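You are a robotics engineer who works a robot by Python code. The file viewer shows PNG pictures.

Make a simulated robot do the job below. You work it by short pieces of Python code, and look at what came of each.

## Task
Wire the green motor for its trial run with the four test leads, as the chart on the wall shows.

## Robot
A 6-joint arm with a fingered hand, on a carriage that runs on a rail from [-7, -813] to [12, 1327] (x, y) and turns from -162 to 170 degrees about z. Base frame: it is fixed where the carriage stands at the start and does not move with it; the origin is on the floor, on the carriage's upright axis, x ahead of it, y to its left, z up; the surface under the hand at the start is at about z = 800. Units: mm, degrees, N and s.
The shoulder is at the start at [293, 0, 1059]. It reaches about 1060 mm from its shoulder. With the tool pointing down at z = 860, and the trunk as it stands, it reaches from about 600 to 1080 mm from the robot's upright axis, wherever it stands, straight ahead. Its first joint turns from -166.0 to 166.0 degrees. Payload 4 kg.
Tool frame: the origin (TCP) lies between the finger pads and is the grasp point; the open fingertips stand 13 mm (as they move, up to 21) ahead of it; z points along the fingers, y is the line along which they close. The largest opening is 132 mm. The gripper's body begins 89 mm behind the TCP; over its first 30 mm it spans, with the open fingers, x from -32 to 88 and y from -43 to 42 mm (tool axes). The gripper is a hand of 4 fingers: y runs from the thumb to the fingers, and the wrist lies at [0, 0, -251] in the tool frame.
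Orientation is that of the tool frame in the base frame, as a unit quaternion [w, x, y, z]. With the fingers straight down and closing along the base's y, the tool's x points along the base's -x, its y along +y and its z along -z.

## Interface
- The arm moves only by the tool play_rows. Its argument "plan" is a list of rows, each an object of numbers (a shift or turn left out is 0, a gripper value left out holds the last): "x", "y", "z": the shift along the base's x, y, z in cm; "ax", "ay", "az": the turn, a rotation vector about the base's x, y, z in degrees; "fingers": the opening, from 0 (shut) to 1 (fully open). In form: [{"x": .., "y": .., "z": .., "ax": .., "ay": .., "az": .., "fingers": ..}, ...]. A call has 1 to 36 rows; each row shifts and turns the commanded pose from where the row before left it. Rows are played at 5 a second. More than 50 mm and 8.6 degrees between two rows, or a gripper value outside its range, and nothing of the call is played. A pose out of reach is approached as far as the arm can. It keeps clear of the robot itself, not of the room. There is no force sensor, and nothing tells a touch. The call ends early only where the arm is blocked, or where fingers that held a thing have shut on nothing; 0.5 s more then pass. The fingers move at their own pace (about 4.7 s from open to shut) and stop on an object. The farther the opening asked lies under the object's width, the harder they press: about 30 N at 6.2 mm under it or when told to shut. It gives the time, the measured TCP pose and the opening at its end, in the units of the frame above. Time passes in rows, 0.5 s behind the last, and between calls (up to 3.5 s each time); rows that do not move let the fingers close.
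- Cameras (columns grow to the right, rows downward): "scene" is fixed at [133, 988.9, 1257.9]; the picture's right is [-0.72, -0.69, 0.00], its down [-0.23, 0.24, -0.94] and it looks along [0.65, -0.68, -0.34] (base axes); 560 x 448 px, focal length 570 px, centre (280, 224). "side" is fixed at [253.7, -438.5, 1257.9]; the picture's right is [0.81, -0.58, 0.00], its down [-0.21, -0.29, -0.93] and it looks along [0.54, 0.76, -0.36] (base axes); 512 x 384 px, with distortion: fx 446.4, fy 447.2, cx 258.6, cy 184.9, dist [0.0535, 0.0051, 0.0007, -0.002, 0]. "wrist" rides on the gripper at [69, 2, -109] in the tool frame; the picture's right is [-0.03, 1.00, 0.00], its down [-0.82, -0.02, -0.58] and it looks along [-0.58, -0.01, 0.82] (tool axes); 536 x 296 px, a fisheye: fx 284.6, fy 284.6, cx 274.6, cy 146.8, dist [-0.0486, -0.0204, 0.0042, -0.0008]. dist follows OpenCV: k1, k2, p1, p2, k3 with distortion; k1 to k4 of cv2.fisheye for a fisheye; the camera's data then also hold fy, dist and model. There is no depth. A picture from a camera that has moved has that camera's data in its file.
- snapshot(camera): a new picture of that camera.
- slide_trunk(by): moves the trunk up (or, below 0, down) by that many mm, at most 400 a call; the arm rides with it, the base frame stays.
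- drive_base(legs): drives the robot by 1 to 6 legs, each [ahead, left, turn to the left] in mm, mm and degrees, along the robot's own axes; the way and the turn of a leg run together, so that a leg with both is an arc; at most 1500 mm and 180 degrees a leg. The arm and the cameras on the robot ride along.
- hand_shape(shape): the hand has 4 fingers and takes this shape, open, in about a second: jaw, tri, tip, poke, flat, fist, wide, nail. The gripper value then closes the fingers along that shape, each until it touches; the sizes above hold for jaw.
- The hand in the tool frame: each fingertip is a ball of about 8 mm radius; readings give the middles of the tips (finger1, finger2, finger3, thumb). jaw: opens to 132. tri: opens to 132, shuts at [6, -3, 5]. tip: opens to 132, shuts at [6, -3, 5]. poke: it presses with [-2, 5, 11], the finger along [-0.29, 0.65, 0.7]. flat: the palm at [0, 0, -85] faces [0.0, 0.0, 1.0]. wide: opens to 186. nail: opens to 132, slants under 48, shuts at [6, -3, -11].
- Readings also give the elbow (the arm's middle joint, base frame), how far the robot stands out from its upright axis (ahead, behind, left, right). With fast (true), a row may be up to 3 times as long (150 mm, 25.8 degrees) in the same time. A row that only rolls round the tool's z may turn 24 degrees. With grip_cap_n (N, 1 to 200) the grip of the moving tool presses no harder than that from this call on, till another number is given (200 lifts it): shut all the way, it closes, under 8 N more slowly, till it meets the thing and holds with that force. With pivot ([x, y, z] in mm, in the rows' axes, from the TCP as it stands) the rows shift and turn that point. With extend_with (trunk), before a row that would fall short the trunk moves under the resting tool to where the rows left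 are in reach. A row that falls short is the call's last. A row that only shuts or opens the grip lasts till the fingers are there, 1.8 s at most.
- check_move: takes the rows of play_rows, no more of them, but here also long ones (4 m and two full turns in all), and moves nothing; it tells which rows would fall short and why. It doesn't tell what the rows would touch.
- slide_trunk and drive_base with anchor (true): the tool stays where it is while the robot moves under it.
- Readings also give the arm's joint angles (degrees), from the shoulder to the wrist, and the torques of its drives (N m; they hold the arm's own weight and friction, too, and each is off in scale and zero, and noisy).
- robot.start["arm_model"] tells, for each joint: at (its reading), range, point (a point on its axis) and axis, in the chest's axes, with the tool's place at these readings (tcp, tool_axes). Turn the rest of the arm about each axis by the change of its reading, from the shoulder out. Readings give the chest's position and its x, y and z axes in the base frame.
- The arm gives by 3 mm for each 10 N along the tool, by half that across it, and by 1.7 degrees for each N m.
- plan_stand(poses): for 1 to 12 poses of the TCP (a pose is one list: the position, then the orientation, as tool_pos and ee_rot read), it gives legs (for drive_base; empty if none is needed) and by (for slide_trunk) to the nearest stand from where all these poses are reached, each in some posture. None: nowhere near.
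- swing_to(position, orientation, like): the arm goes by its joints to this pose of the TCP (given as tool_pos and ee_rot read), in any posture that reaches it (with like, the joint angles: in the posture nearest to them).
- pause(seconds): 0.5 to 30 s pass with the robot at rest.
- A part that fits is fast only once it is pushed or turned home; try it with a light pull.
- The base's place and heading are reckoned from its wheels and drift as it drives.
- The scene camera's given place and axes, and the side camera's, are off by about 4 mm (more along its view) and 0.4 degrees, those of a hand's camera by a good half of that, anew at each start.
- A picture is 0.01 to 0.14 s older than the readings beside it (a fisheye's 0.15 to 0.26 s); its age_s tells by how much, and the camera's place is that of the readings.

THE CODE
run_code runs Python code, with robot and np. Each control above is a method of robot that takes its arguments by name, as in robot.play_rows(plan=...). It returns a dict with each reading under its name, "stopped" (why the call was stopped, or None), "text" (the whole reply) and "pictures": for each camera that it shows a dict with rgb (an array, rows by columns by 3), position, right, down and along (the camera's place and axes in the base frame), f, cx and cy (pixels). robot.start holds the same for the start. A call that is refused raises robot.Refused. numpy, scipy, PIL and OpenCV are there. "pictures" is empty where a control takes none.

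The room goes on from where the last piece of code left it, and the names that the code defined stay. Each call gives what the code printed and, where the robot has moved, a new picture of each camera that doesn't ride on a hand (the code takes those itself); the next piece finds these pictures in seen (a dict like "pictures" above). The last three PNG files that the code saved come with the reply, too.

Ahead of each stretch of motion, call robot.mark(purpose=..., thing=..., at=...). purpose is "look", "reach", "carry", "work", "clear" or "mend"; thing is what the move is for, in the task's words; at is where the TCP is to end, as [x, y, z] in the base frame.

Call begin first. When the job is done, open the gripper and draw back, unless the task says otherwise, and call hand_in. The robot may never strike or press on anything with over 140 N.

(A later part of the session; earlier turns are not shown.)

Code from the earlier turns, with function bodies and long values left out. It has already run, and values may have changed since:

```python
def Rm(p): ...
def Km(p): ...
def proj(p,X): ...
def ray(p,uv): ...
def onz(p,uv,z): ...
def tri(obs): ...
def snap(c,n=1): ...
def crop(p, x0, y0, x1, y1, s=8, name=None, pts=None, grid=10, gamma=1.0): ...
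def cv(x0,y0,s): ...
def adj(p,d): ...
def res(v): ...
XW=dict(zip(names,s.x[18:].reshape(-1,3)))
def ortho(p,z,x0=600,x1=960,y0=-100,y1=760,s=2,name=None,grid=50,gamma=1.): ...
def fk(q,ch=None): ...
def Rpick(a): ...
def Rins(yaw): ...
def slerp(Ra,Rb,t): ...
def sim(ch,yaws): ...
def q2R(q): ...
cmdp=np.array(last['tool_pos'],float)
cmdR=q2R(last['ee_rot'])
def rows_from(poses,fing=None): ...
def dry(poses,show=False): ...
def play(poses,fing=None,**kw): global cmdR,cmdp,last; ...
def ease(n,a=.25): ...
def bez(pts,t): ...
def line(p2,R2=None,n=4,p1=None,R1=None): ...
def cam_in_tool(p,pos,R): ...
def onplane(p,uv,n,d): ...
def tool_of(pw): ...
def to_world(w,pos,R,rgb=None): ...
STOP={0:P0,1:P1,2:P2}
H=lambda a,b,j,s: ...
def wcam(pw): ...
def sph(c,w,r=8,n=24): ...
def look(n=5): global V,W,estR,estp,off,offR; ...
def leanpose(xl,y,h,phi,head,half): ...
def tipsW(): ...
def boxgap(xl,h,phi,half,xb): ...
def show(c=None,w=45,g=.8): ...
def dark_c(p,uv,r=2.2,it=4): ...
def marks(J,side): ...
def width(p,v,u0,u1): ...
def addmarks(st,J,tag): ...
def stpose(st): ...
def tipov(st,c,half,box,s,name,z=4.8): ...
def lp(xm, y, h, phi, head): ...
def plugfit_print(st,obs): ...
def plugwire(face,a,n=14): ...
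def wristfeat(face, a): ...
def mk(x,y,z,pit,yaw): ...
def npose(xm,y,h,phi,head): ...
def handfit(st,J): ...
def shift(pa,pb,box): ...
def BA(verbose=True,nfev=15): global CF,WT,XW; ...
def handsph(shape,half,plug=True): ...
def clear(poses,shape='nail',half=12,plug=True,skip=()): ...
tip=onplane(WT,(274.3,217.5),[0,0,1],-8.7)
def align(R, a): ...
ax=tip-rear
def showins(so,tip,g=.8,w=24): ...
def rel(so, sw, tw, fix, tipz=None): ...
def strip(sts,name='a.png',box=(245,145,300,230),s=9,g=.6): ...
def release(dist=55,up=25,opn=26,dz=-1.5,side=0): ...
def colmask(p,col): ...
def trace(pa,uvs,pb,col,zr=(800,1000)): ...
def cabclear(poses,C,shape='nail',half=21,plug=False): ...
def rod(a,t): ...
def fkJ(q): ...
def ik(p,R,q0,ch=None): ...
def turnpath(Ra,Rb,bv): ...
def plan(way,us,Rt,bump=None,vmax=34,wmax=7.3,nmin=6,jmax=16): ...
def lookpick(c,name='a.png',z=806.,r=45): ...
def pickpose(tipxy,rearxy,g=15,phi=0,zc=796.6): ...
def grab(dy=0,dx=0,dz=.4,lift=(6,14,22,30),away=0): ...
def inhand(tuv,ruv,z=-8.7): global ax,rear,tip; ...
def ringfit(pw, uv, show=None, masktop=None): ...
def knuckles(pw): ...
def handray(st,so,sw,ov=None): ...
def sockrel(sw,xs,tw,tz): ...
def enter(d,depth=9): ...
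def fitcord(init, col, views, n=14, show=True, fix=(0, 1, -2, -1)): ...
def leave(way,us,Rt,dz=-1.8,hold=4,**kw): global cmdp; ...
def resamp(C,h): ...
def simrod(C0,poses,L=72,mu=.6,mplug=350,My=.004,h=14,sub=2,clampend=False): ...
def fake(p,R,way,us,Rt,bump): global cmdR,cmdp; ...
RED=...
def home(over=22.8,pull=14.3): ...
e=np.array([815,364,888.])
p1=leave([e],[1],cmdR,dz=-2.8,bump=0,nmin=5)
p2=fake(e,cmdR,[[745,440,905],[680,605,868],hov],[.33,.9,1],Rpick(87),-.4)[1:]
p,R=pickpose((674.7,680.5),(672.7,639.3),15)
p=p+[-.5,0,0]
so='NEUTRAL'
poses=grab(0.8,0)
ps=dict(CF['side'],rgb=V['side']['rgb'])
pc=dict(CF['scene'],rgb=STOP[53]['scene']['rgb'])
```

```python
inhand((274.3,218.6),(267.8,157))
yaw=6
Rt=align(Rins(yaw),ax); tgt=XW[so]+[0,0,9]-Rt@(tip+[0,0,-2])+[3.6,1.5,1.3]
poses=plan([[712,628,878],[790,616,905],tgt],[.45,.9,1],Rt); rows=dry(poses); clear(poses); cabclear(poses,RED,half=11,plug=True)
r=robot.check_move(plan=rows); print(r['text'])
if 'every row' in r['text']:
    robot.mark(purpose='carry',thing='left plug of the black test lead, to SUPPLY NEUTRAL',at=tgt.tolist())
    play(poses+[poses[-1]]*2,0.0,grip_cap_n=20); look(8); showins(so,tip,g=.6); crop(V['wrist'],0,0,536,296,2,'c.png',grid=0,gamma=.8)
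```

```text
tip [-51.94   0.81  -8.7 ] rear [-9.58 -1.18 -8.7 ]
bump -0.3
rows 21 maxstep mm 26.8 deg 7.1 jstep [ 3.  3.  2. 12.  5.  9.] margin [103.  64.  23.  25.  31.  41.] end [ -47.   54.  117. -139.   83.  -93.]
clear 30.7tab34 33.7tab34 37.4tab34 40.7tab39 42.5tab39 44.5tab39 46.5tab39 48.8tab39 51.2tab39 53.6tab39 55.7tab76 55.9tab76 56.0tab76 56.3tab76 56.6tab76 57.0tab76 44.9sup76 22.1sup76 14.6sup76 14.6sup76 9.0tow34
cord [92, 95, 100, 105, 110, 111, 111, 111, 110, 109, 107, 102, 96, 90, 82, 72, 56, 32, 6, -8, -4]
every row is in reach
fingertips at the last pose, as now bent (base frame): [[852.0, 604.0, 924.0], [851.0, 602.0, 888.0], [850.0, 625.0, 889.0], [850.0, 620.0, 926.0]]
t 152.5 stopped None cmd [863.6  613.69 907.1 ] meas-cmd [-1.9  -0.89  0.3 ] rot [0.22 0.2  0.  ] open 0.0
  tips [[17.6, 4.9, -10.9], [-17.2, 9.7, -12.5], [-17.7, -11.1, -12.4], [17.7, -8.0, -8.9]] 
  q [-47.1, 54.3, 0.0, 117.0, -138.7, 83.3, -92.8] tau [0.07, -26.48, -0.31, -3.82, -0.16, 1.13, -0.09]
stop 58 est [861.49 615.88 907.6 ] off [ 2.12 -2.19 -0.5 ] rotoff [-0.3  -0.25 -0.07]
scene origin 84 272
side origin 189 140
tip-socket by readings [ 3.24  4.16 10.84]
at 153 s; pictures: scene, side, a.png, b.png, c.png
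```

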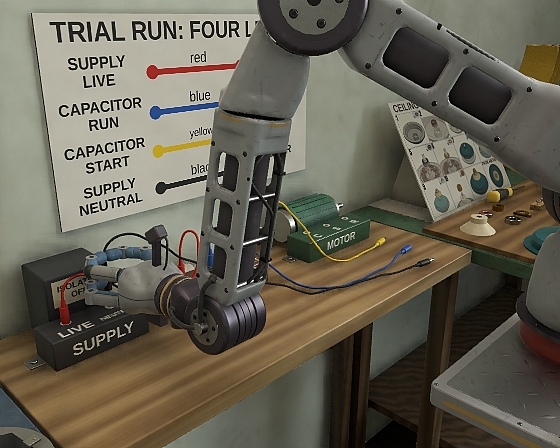

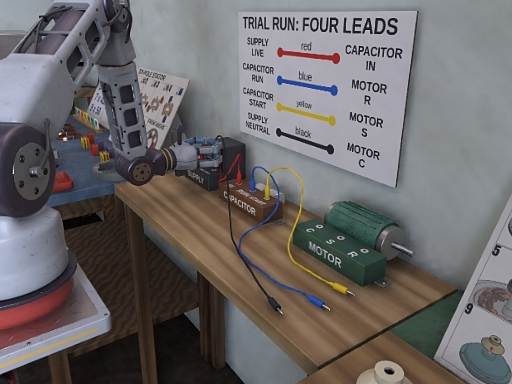

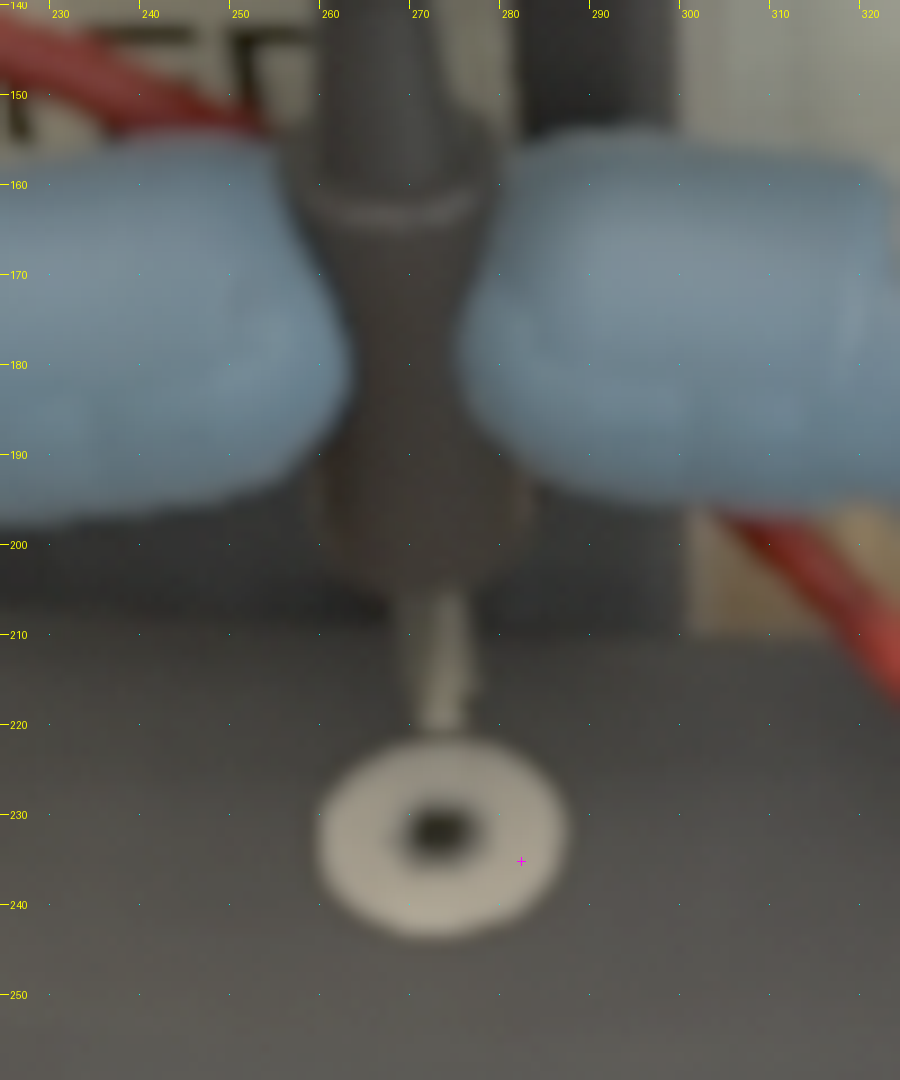

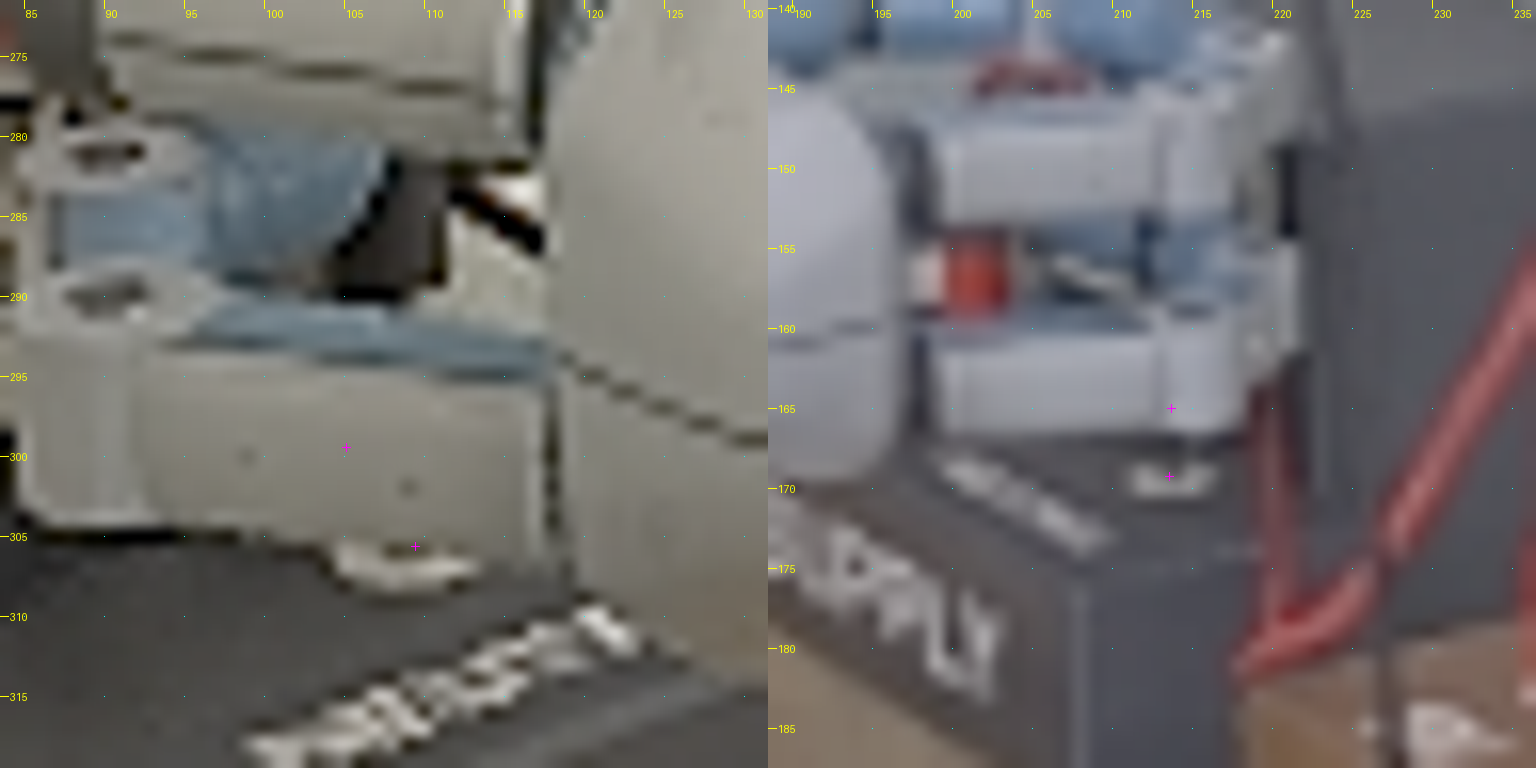

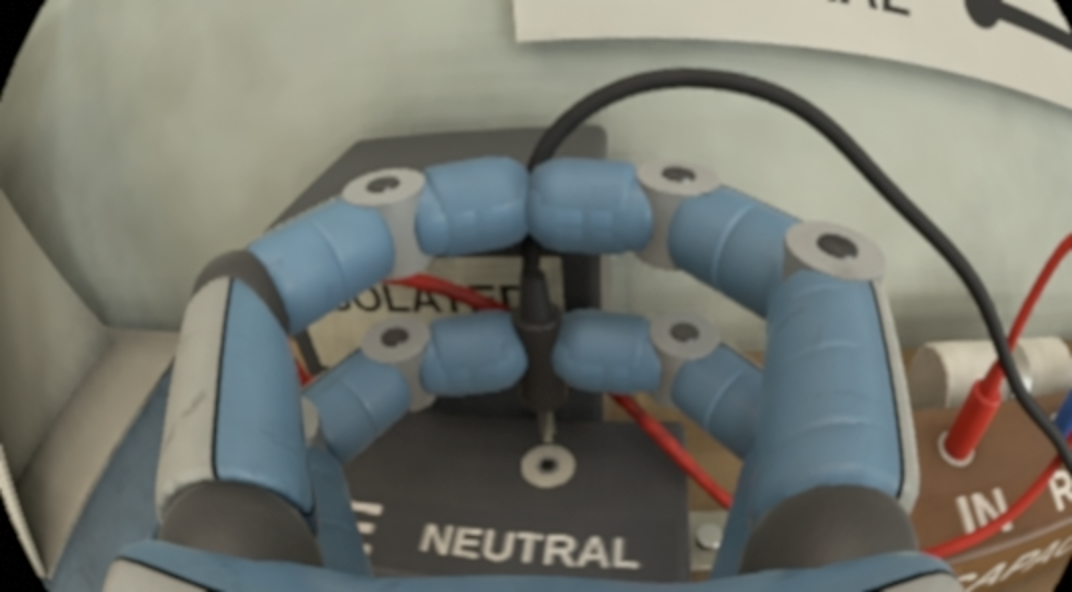

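```python
x,e_=ringfit(V['wrist'],(273.5,232.4),masktop=223); sw=proj(WT,x[:3])[0]; print(x,sw,dark_c(V['wrist'],(273.5,232),7))
strip([56,57,58],'a.png',(245,125,300,230),9,g=.5)
handray(58,so,sw); print('by cmd',XW[so][2]-cmdp[2]+.9)
print(onplane(WT,(273.7,220.6),[1,0,0],-51.9))
d=sockrel(sw,-61.5,(273.7,220.6),-10.2)
```

```text
[-68.5    0.02  -5.72   1.14] [273.56 232.47] [273.39 232.02]
scene socket x in tool [-63.61 -62.18 -61.87 -61.11 -58.81] miss [0.32 0.24 0.03 0.06 2.85]
side socket x in tool [-64.25 -64.86 -71.2  -71.25 -62.5 ] miss [1.46 1.87 2.75 2.74 3.25]
by cmd -61.320270361048394
[-51.9    0.49 -10.17]
socket [-61.5    0.19 -11.07] tip [-51.86   0.49 -10.2 ] tip-socket [ 0.94 -0.66  9.61]
at 153 s; pictures: a.png
```

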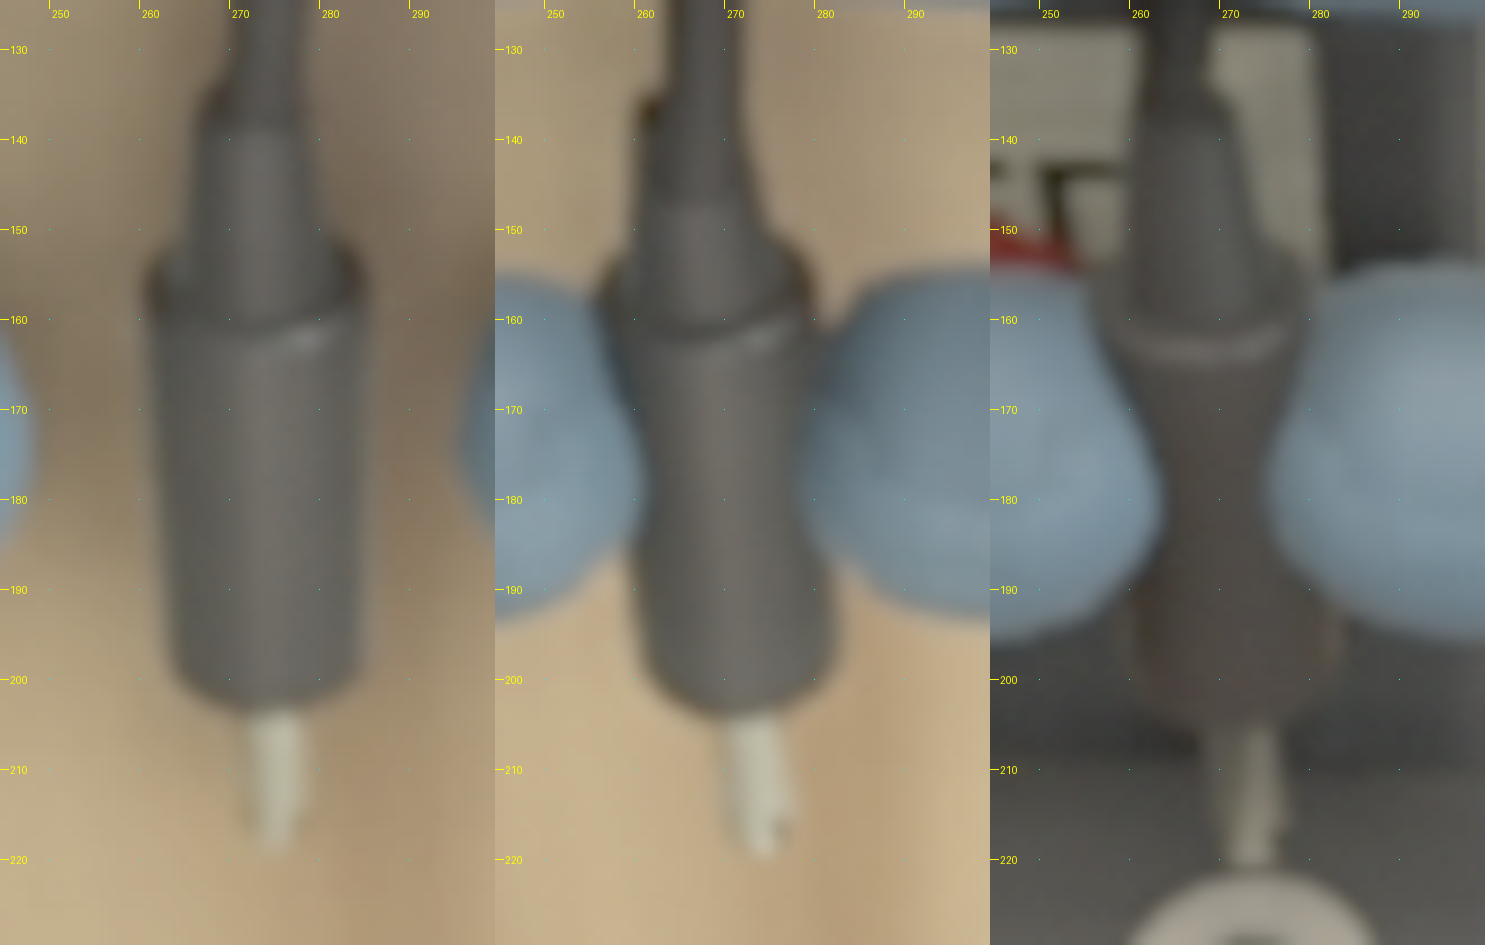

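```python
ztop=cmdp[2]-10.2
robot.mark(purpose='carry',thing='left plug of the black test lead, into SUPPLY NEUTRAL',at=[float(cmdp[0]),float(cmdp[1]),float(ztop-16.5)])
play(enter([0.8,-0.9,10.2])); look(6); strip([58,59],box=(245,140,325,245),g=.5)
```

```text
t 154.3 stopped None cmd [862.8  614.59 887.9 ] meas-cmd [-1.6   0.01  0.4 ] rot [0.3  0.2  0.08] open 0.0
  tips [[17.6, 4.9, -10.9], [-17.2, 9.7, -12.5], [-17.7, -11.1, -12.4], [17.7, -8.0, -8.9]] 
  q [-47.4, 56.9, 0.0, 115.7, -138.5, 84.2, -91.9] tau [-0.34, -24.46, -1.27, -3.84, -0.22, 0.5, -0.06]
stop 59 est [859.81 616.99 886.89] off [ 2.99 -2.4   1.01] rotoff [-0.24 -0.25 -0.01]
at 154 s; pictures: scene, side, a.png
```

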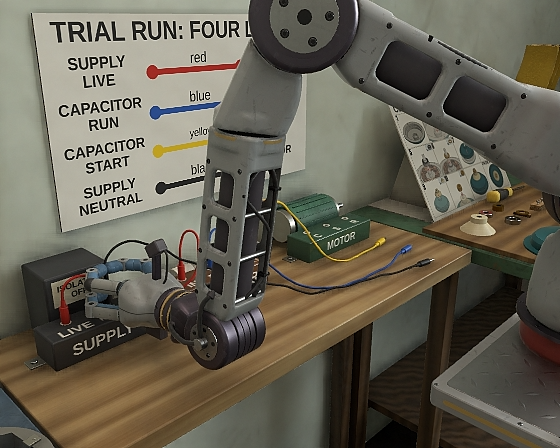

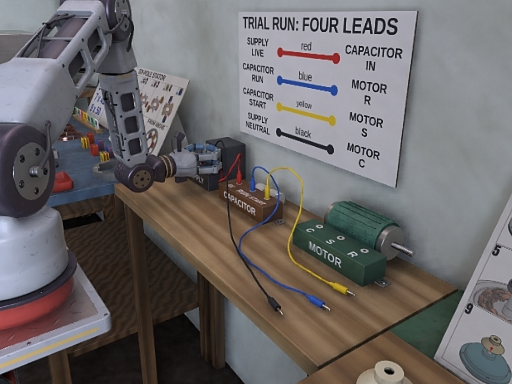

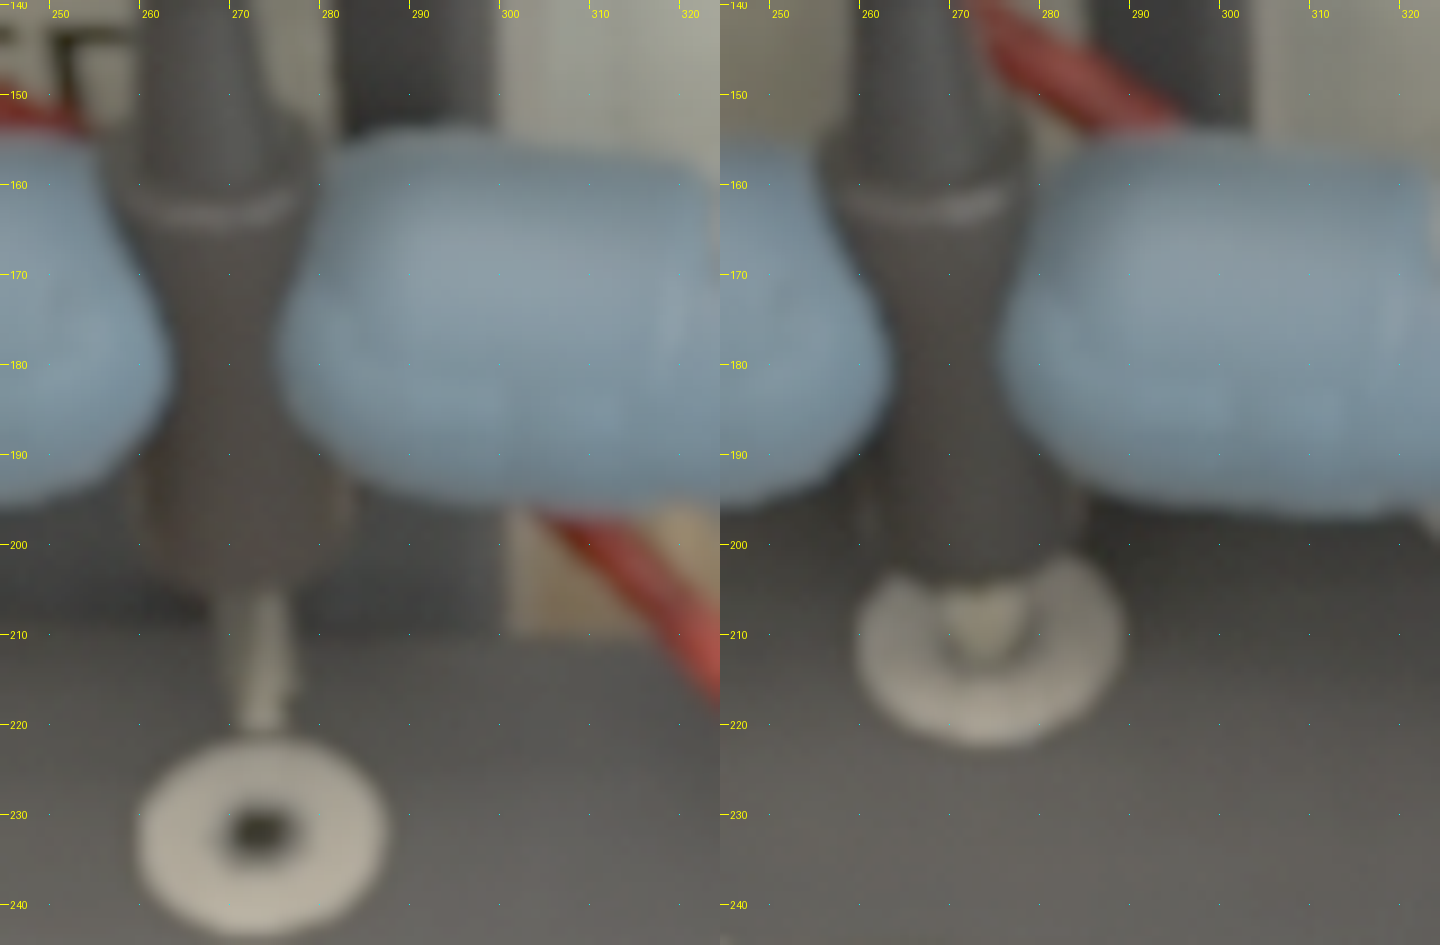

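```python
def home(over=22.8,pull=14.3,dxy=(0,0)):
    b=cmdp.copy(); at=lambda z:(np.r_[b[:2]+dxy,z],cmdR); n0=len(STOP)
    play([at(z) for z in list(np.linspace(b[2],ztop-over,6)[1:])+[ztop-over]*2]); look(6)
    play([at(ztop-pull-3),at(ztop-pull),at(ztop-pull)]); look(6); strip([n0-1,n0,n0+1])
    print('hand moved under pull (px)',shift(STOP[n0]['wrist'],V['wrist'],(240,215,305,255)))
    crop(V['wrist'],0,0,536,296,2,'c.png',grid=0,gamma=.8)
robot.mark(purpose='work',thing='black plug in SUPPLY NEUTRAL: press home and try with a light pull',at=[float(cmdp[0]),float(cmdp[1]),float(ztop-16.5)])
home(pull=14.8,dxy=(0.3,-0.9)); ortho(CF['side'],805,600,900,-100,400,3,'b.png',20)
```

```text
t 155.8 stopped None cmd [863.1  613.69 874.1 ] meas-cmd [-1.9   1.31  4.6 ] rot [0.31 0.04 0.08] open 0.0
  tips [[17.6, 4.9, -10.9], [-17.2, 9.7, -12.5], [-17.7, -11.1, -12.4], [17.7, -8.0, -8.9]] 
  q [-47.3, 58.4, 0.0, 115.0, -138.7, 85.0, -91.3] tau [-0.69, -17.21, -0.45, 0.6, -0.25, -2.7, -0.07]
stop 60 est [860.55 617.07 877.77] off [ 2.56 -3.38 -3.67] rotoff [-0.52 -0.15  0.03]
t 156.5 stopped None cmd [863.1  613.69 882.1 ] meas-cmd [-1.6   0.11 -3.  ] rot [0.13 0.35 0.09] open 0.0
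  tips [[17.6, 4.9, -10.9], [-17.2, 9.7, -12.5], [-17.7, -11.1, -12.4], [17.7, -8.0, -8.9]] 
  q [-47.2, 57.9, 0.0, 115.4, -138.7, 84.6, -91.4] tau [1.2, -26.85, -0.81, -4.03, 0.2, 1.69, 0.01]
stop 61 est [859.63 615.23 879.28] off [ 3.47 -1.54  2.82] rotoff [-0.28 -0.47 -0.  ]
hand moved under pull (px) (array([-0.5 ,  0.86]), 0.993)
at 157 s; pictures: scene, side, a.png, c.png, b.png
```

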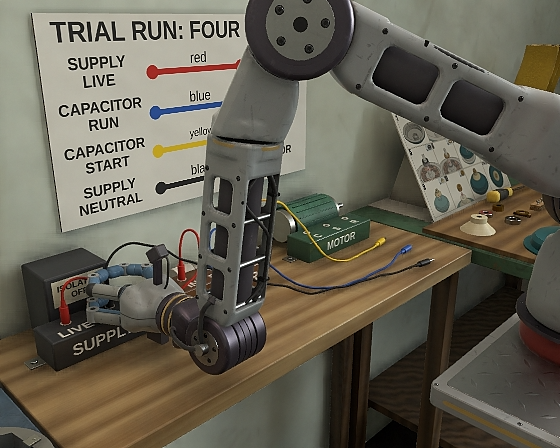

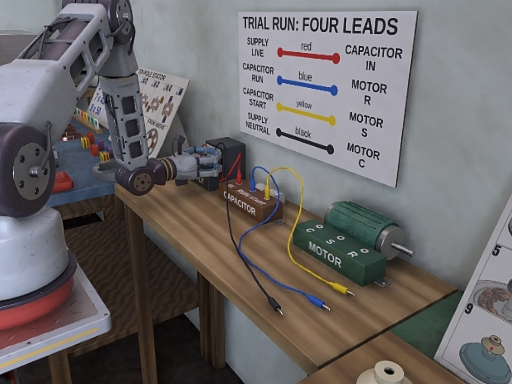

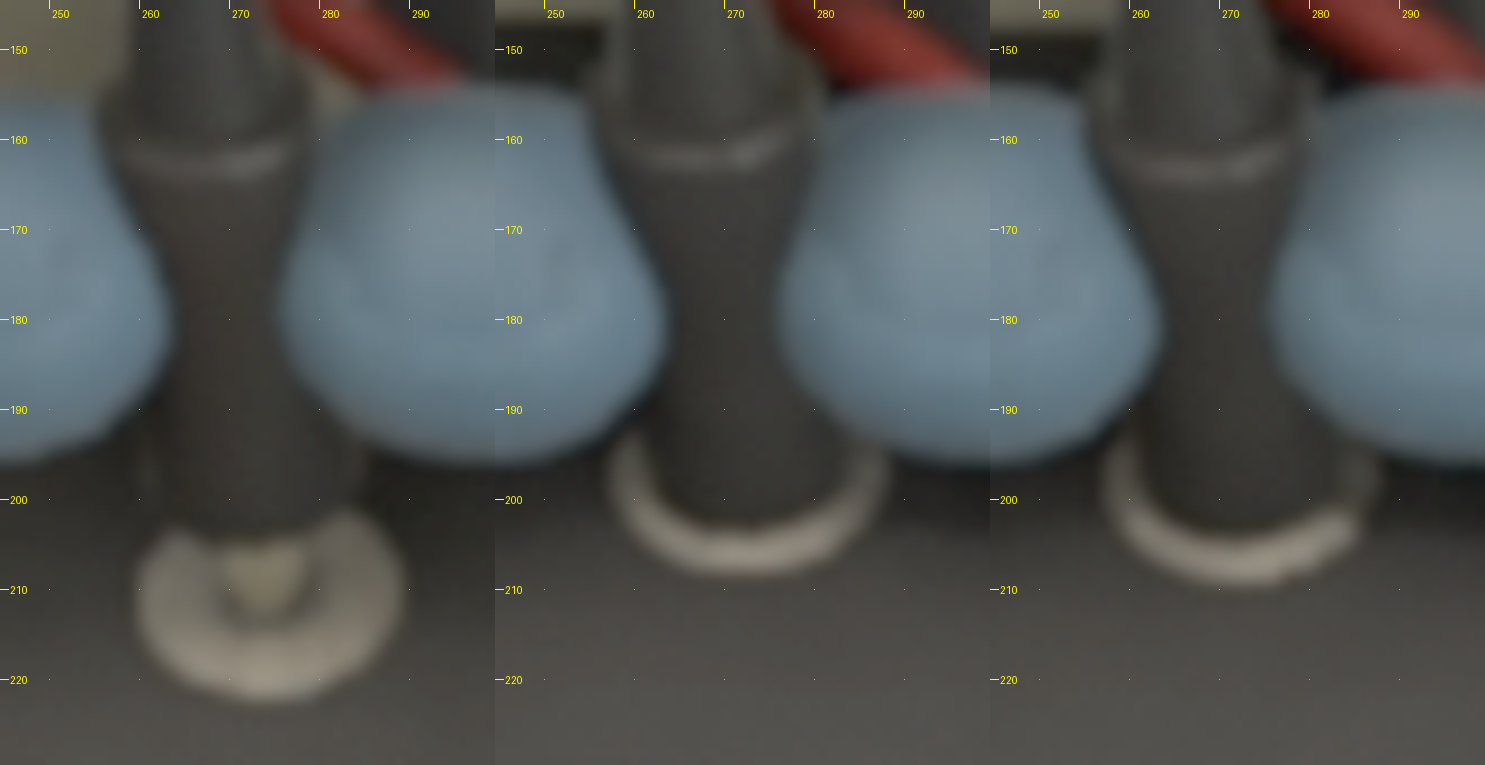

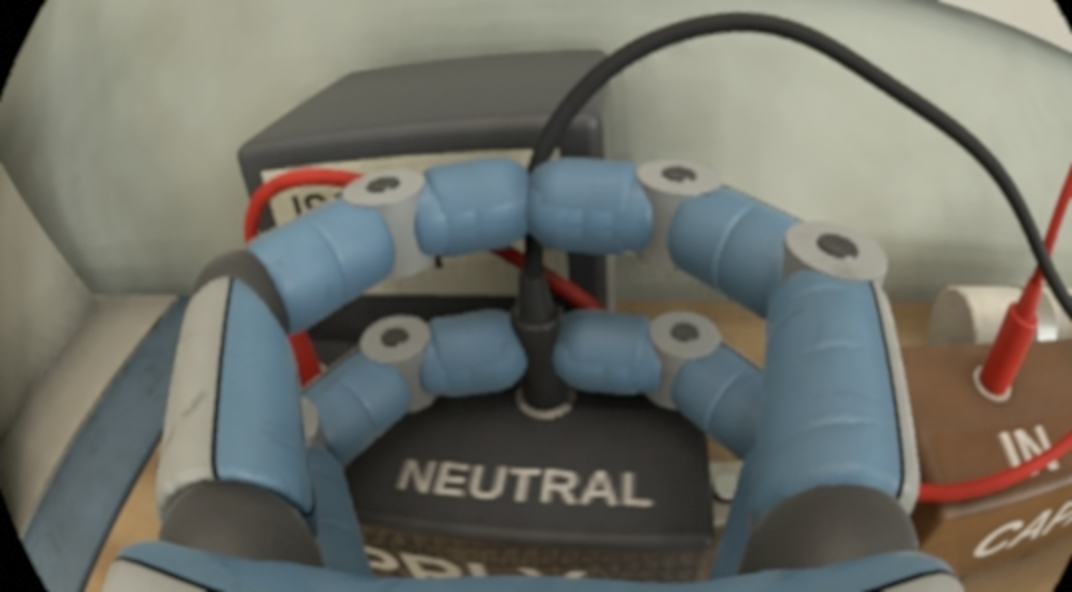

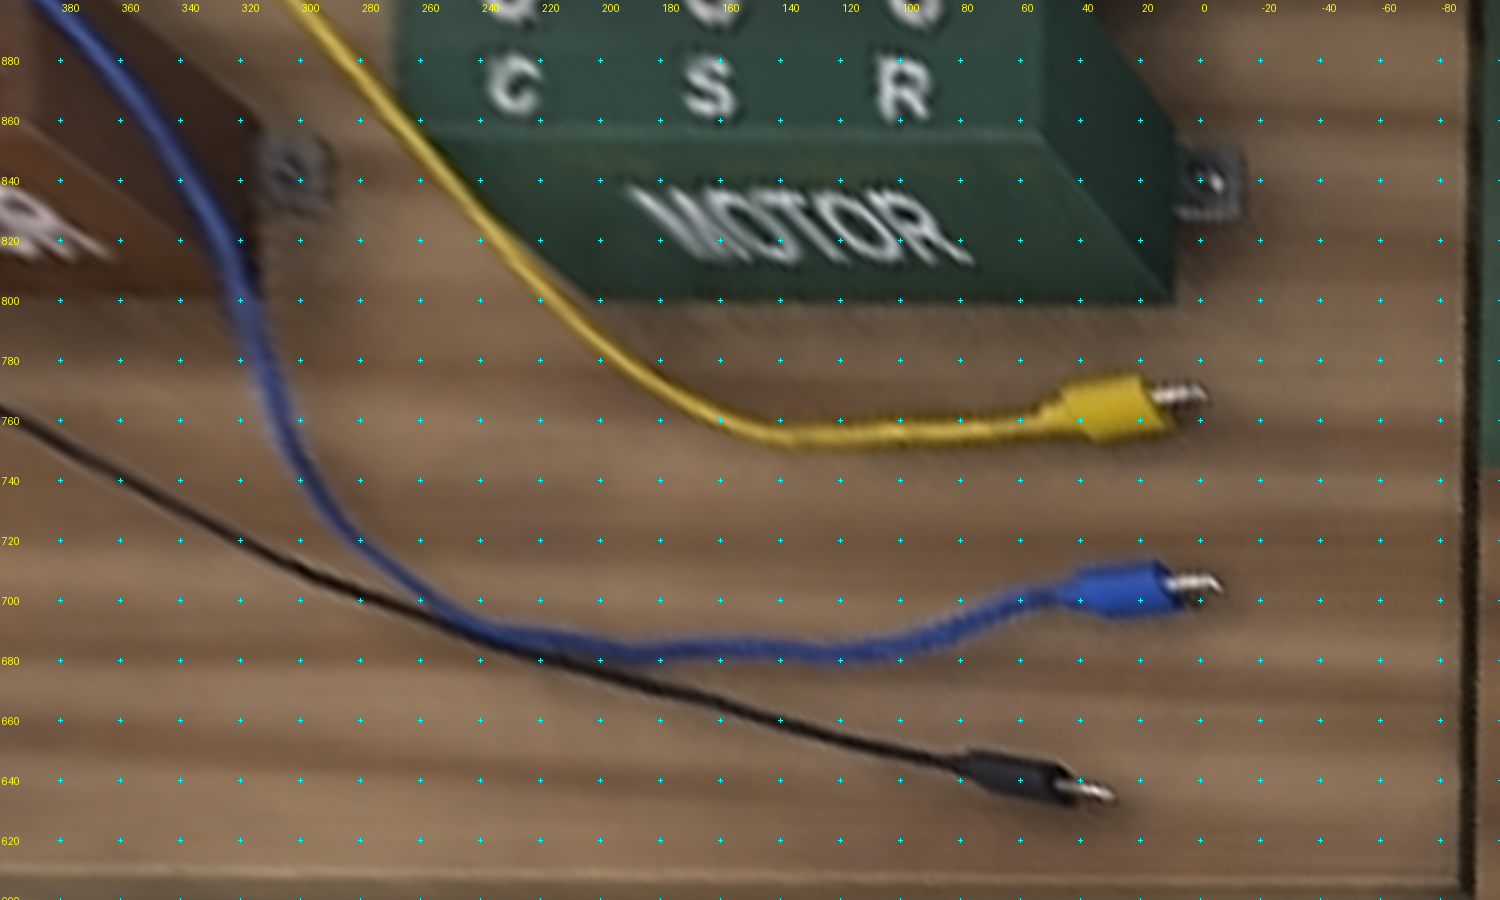

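```python
play([(cmdp+[0,0,1.2],cmdR)]*3); look(8); strip([60,61,62],box=(245,150,300,220),s=7,g=.5)
print(shift(STOP[61]['wrist'],V['wrist'],(240,215,305,255)))
BLACK=np.array([[849,612.7,845],[849,612.7,885],[851,595,925],[850,560,932],[838,510,900],[800,440,850],[750,360,812],[690,250,802],[662,150,802],[645,80,805],[638,45,806]],float)
ps=dict(CF['side'],rgb=V['side']['rgb']); pc=dict(CF['scene'],rgb=V['scene']['rgb'])
crop(pc,80,190,450,330,4,'b.png',gamma=.7,pts=proj(pc,BLACK)); crop(ps,180,125,370,325,5,'c.png',gamma=.7,pts=proj(ps,BLACK))
YEL=np.array([[846.6,357,845],[846.6,357,885],[848,340,920],[848,300,935],[840,255,920],[820,220,875],[790,195,830],[760,150,804],[754,100,802],[761,50,805],[766,15,806]],float)
YEL,XY=fitcord(YEL,'yel',[ps,dict(CF['scene'],rgb=STOP[57]['scene']['rgb'])])
BLUE=np.array([[847,418.6,845],[847,418,881],[851,400,910],[857,360,895],[845,320,860],[805,305,825],[750,300,806],[692,250,802],[680,180,802],[682,110,802],[701,49,805],[705,11,806]],float)
BLUE,XB=fitcord(BLUE,'blue',[ps,dict(CF['scene'],rgb=STOP[57]['scene']['rgb'])])
e=np.array([800,613,890.]); hov=np.array([645,77,826.])
p1=leave([e],[1],cmdR,dz=-3,bump=0,nmin=5)
p2=fake(e,cmdR,[[720,545,905],[668,330,895],[646,110,862],hov],[.25,.65,.95,1],Rpick(-100),-.4)[1:]
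rows=dry(p1+p2,True); clear(p1+p2,half=20,plug=False)
for C_ in (BLACK,YEL,BLUE): cabclear(p1+p2,C_,half=20)
```

```text
t 157.2 stopped None cmd [863.1  613.69 883.3 ] meas-cmd [-2.   -0.09 -3.5 ] rot [ 0.3   0.2  -0.08] open 0.0
  tips [[17.6, 4.9, -10.9], [-17.8, 9.1, -12.3], [-17.7, -11.1, -12.4], [17.7, -8.0, -8.9]] 
  q [-47.2, 57.9, 0.0, 115.4, -138.8, 84.8, -91.4] tau [1.71, -29.8, -0.6, -4.51, 0.54, 2.68, -0.01]
stop 62 est [860.99 614.58 877.98] off [ 2.11 -0.89  5.32] rotoff [-0.39 -0.28  0.04]
(array([-2.1 ,  1.23]), 0.998)
[[847, 357, 845], [847, 357, 885], [852, 344, 911], [847, 288, 937], [826, 218, 886], [809, 202, 850], [787, 193, 829], [761, 158, 806], [756, 105, 802], [761, 50, 805], [766, 15, 806]] length 497
[[847, 419, 845], [847, 418, 881], [855, 408, 905], [868, 375, 896], [859, 330, 857], [809, 305, 821], [751, 301, 806], [697, 251, 802], [684, 184, 803], [686, 110, 803], [701, 49, 805], [705, 11, 806]] length 611
rows 40 maxstep mm 28.1 deg 6.7 jstep [ 7.  4.  4. 13.  5. 16.] margin [ 104.   60.   -6.   25.   26. -204.] end [  26.   27.  134.   -0.   19. -376.]
[863. 614. 880.] [ 0.99  0.1  -0.  ] [-0.    0.05 -1.  ] [ -47.   58.  115. -139.   85.  -92.]
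[863. 614. 880.] [ 0.99  0.1  -0.  ] [-0.    0.05 -1.  ] [ -47.   58.  115. -139.   85.  -92.]
[863. 614. 880.] [ 0.99  0.1  -0.  ] [-0.    0.05 -1.  ] [ -47.   58.  115. -139.   85.  -92.]
[863. 614. 880.] [ 0.99  0.1  -0.  ] [-0.    0.05 -1.  ] [ -47.   58.  115. -139.   85.  -92.]
[857. 614. 881.] [0.99 0.1  0.  ] [-0.    0.05 -1.  ] [ -47.   58.  116. -138.   85.  -92.]
[841. 613. 884.] [0.99 0.1  0.  ] [-0.    0.05 -1.  ] [ -49.   57.  118. -137.   86.  -91.]
[822. 613. 887.] [0.99 0.1  0.  ] [-0.    0.05 -1.  ] [ -51.   56.  120. -135.   88.  -90.]
[806. 613. 889.] [0.99 0.1  0.  ] [-0.    0.05 -1.  ] [ -52.   56.  122. -134.   88.  -89.]
[800. 613. 890.] [ 0.99  0.1  -0.  ] [-0.    0.05 -1.  ] [ -53.   56.  123. -133.   89.  -89.]
[795. 611. 891.] [ 1.    0.09 -0.02] [-0.02  0.03 -1.  ] [ -54.   55.  123. -131.   88.  -90.]
[782. 605. 894.] [ 1.    0.05 -0.07] [-0.07 -0.03 -1.  ] [ -55.   52.  125. -127.   84.  -94.]
[766. 595. 898.] [ 0.99 -0.   -0.14] [-0.13 -0.11 -0.98] [ -57.   49.  127. -122.   80. -100.]
[750. 582. 901.] [ 0.98 -0.05 -0.2 ] [-0.21 -0.19 -0.96] [ -59.   46.  129. -117.   76. -106.]
[736. 568. 904.] [ 0.96 -0.1  -0.27] [-0.29 -0.26 -0.92] [ -60.   43.  131. -112.   72. -113.]
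[724. 551. 905.] [ 0.93 -0.15 -0.33] [-0.36 -0.33 -0.87] [ -60.   40.  132. -108.   68. -120.]
[714. 533. 905.] [ 0.9  -0.19 -0.39] [-0.44 -0.39 -0.81] [ -60.   38.  134. -105.   64. -127.]
[706. 511. 904.] [ 0.86 -0.22 -0.45] [-0.5  -0.45 -0.74] [ -59.   35.  136. -103.   61. -134.]
[698. 487. 904.] [ 0.83 -0.24 -0.51] [-0.55 -0.51 -0.66] [ -57.   32.  139. -101.   57. -140.]
[692. 461. 903.] [ 0.79 -0.26 -0.56] [-0.6  -0.56 -0.58] [ -55.   30.  141. -101.   54. -147.]
[686. 435. 901.] [ 0.74 -0.27 -0.61] [-0.63 -0.6  -0.49] [ -51.   27.  144. -101.   50. -153.]
[680. 407. 900.] [ 0.7  -0.28 -0.66] [-0.64 -0.65 -0.41] [ -48.   24.  146. -102.   46. -159.]
[676. 380. 898.] [ 0.65 -0.28 -0.7 ] [-0.65 -0.69 -0.33] [ -43.   21.  149. -104.   42. -166.]
[671. 352. 897.] [ 0.61 -0.27 -0.75] [-0.64 -0.72 -0.26] [ -38.   19.  151. -106.   38. -173.]
[667. 325. 895.] [ 0.56 -0.26 -0.79] [-0.62 -0.76 -0.19] [ -32.   17.  152. -109.   33. -180.]
[664. 297. 892.] [ 0.5  -0.25 -0.83] [-0.59 -0.79 -0.12] [ -25.   15.  153. -111.   28. -189.]
[660. 269. 890.] [ 0.45 -0.23 -0.86] [-0.56 -0.83 -0.07] [ -17.   13.  153. -112.   22. -198.]
[657. 243. 887.] [ 0.4 -0.2 -0.9] [-0.52 -0.85 -0.04] [ -10.   12.  152. -111.   17. -209.]
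[655. 220. 884.] [ 0.35 -0.18 -0.92] [-0.48 -0.88 -0.01] [  -4.   12.  151. -106.   12. -223.]
[653. 203. 882.] [ 0.31 -0.17 -0.93] [-0.45 -0.89  0.01] [   1.   12.  150.  -97.    9. -238.]
[652. 192. 881.] [ 0.29 -0.15 -0.94] [-0.43 -0.9   0.01] [   3.   13.  149.  -86.    8. -253.]
[651. 183. 879.] [ 0.27 -0.14 -0.95] [-0.41 -0.91  0.02] [   6.   13.  149.  -74.    7. -269.]
[651. 175. 878.] [ 0.25 -0.13 -0.96] [-0.4  -0.92  0.02] [   7.   13.  148.  -61.    7. -284.]
[650. 168. 877.] [ 0.24 -0.13 -0.96] [-0.38 -0.92  0.03] [   9.   14.  147.  -48.    7. -300.]
[649. 160. 875.] [ 0.22 -0.12 -0.97] [-0.37 -0.93  0.03] [  11.   14.  146.  -35.    7. -315.]
[649. 150. 874.] [ 0.19 -0.1  -0.98] [-0.35 -0.94  0.03] [  13.   15.  145.  -23.    8. -331.]
[648. 136. 870.] [ 0.16 -0.09 -0.98] [-0.32 -0.95  0.03] [  16.   16.  143.  -12.   11. -346.]
[646. 116. 864.] [ 0.11 -0.06 -0.99] [-0.27 -0.96  0.03] [  20.   18.  140.   -4.   14. -360.]
[645.  93. 851.] [ 0.05 -0.03 -1.  ] [-0.22 -0.98  0.02] [  24.   22.  137.   -1.   18. -370.]
[645.  80. 834.] [ 0.01 -0.01 -1.  ] [-0.18 -0.98  0.  ] [  26.   25.  134.   -0.   20. -375.]
[645.  77. 826.] [ 0.  0. -1.] [-0.17 -0.98  0.  ] [  26.   27.  134.   -0.   19. -376.]
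clear 8.9sup39 8.9sup39 8.9sup39 8.9sup39 9.8sup39 12.2sup39 15.2sup39 21.8sup34 25.5sup34 30.0sup34 43.2sup34 59.6sup51 70.4tab56 71.2tab56 71.0tab56 70.1tab56 69.3tab56 68.6tab56 68.3tab56 68.3tab56 68.7tab56 69.5tab56 70.5tab56 71.8tab56 72.9tab56 73.9tab56 74.5tab56 74.8tab56 74.5tab22 74.0tab22 73.6tab22 73.2tab22 72.8tab22 72.2tab17 70.8tab17 68.6tab17 63.9tab17 52.0tab17 36.1tab17 28.5tab0
cord [8, 8, 8, 8, 7, 14, 30, 44, 50, 55, 68, 83, 96, 107, 115, 120, 122, 122, 122, 119, 117, 114, 109, 104, 98, 93, 88, 84, 82, 80, 79, 78, 76, 75, 73, 70, 64, 50, 33, 26]
cord [184, 184, 184, 184, 185, 188, 193, 199, 201, 203, 205, 208, 207, 204, 201, 197, 190, 182, 172, 163, 156, 152, 150, 147, 143, 137, 130, 122, 117, 114, 112, 111, 109, 108, 106, 103, 97, 85, 73, 68]
cord [124, 124, 124, 124, 126, 130, 137, 145, 148, 150, 155, 157, 159, 162, 164, 164, 161, 156, 151, 150, 146, 132, 121, 113, 104, 97, 91, 87, 85, 83, 82, 81, 79, 77, 75, 72, 65, 52, 36, 28]
at 157 s; pictures: scene, side, a.png, b.png, c.png
```

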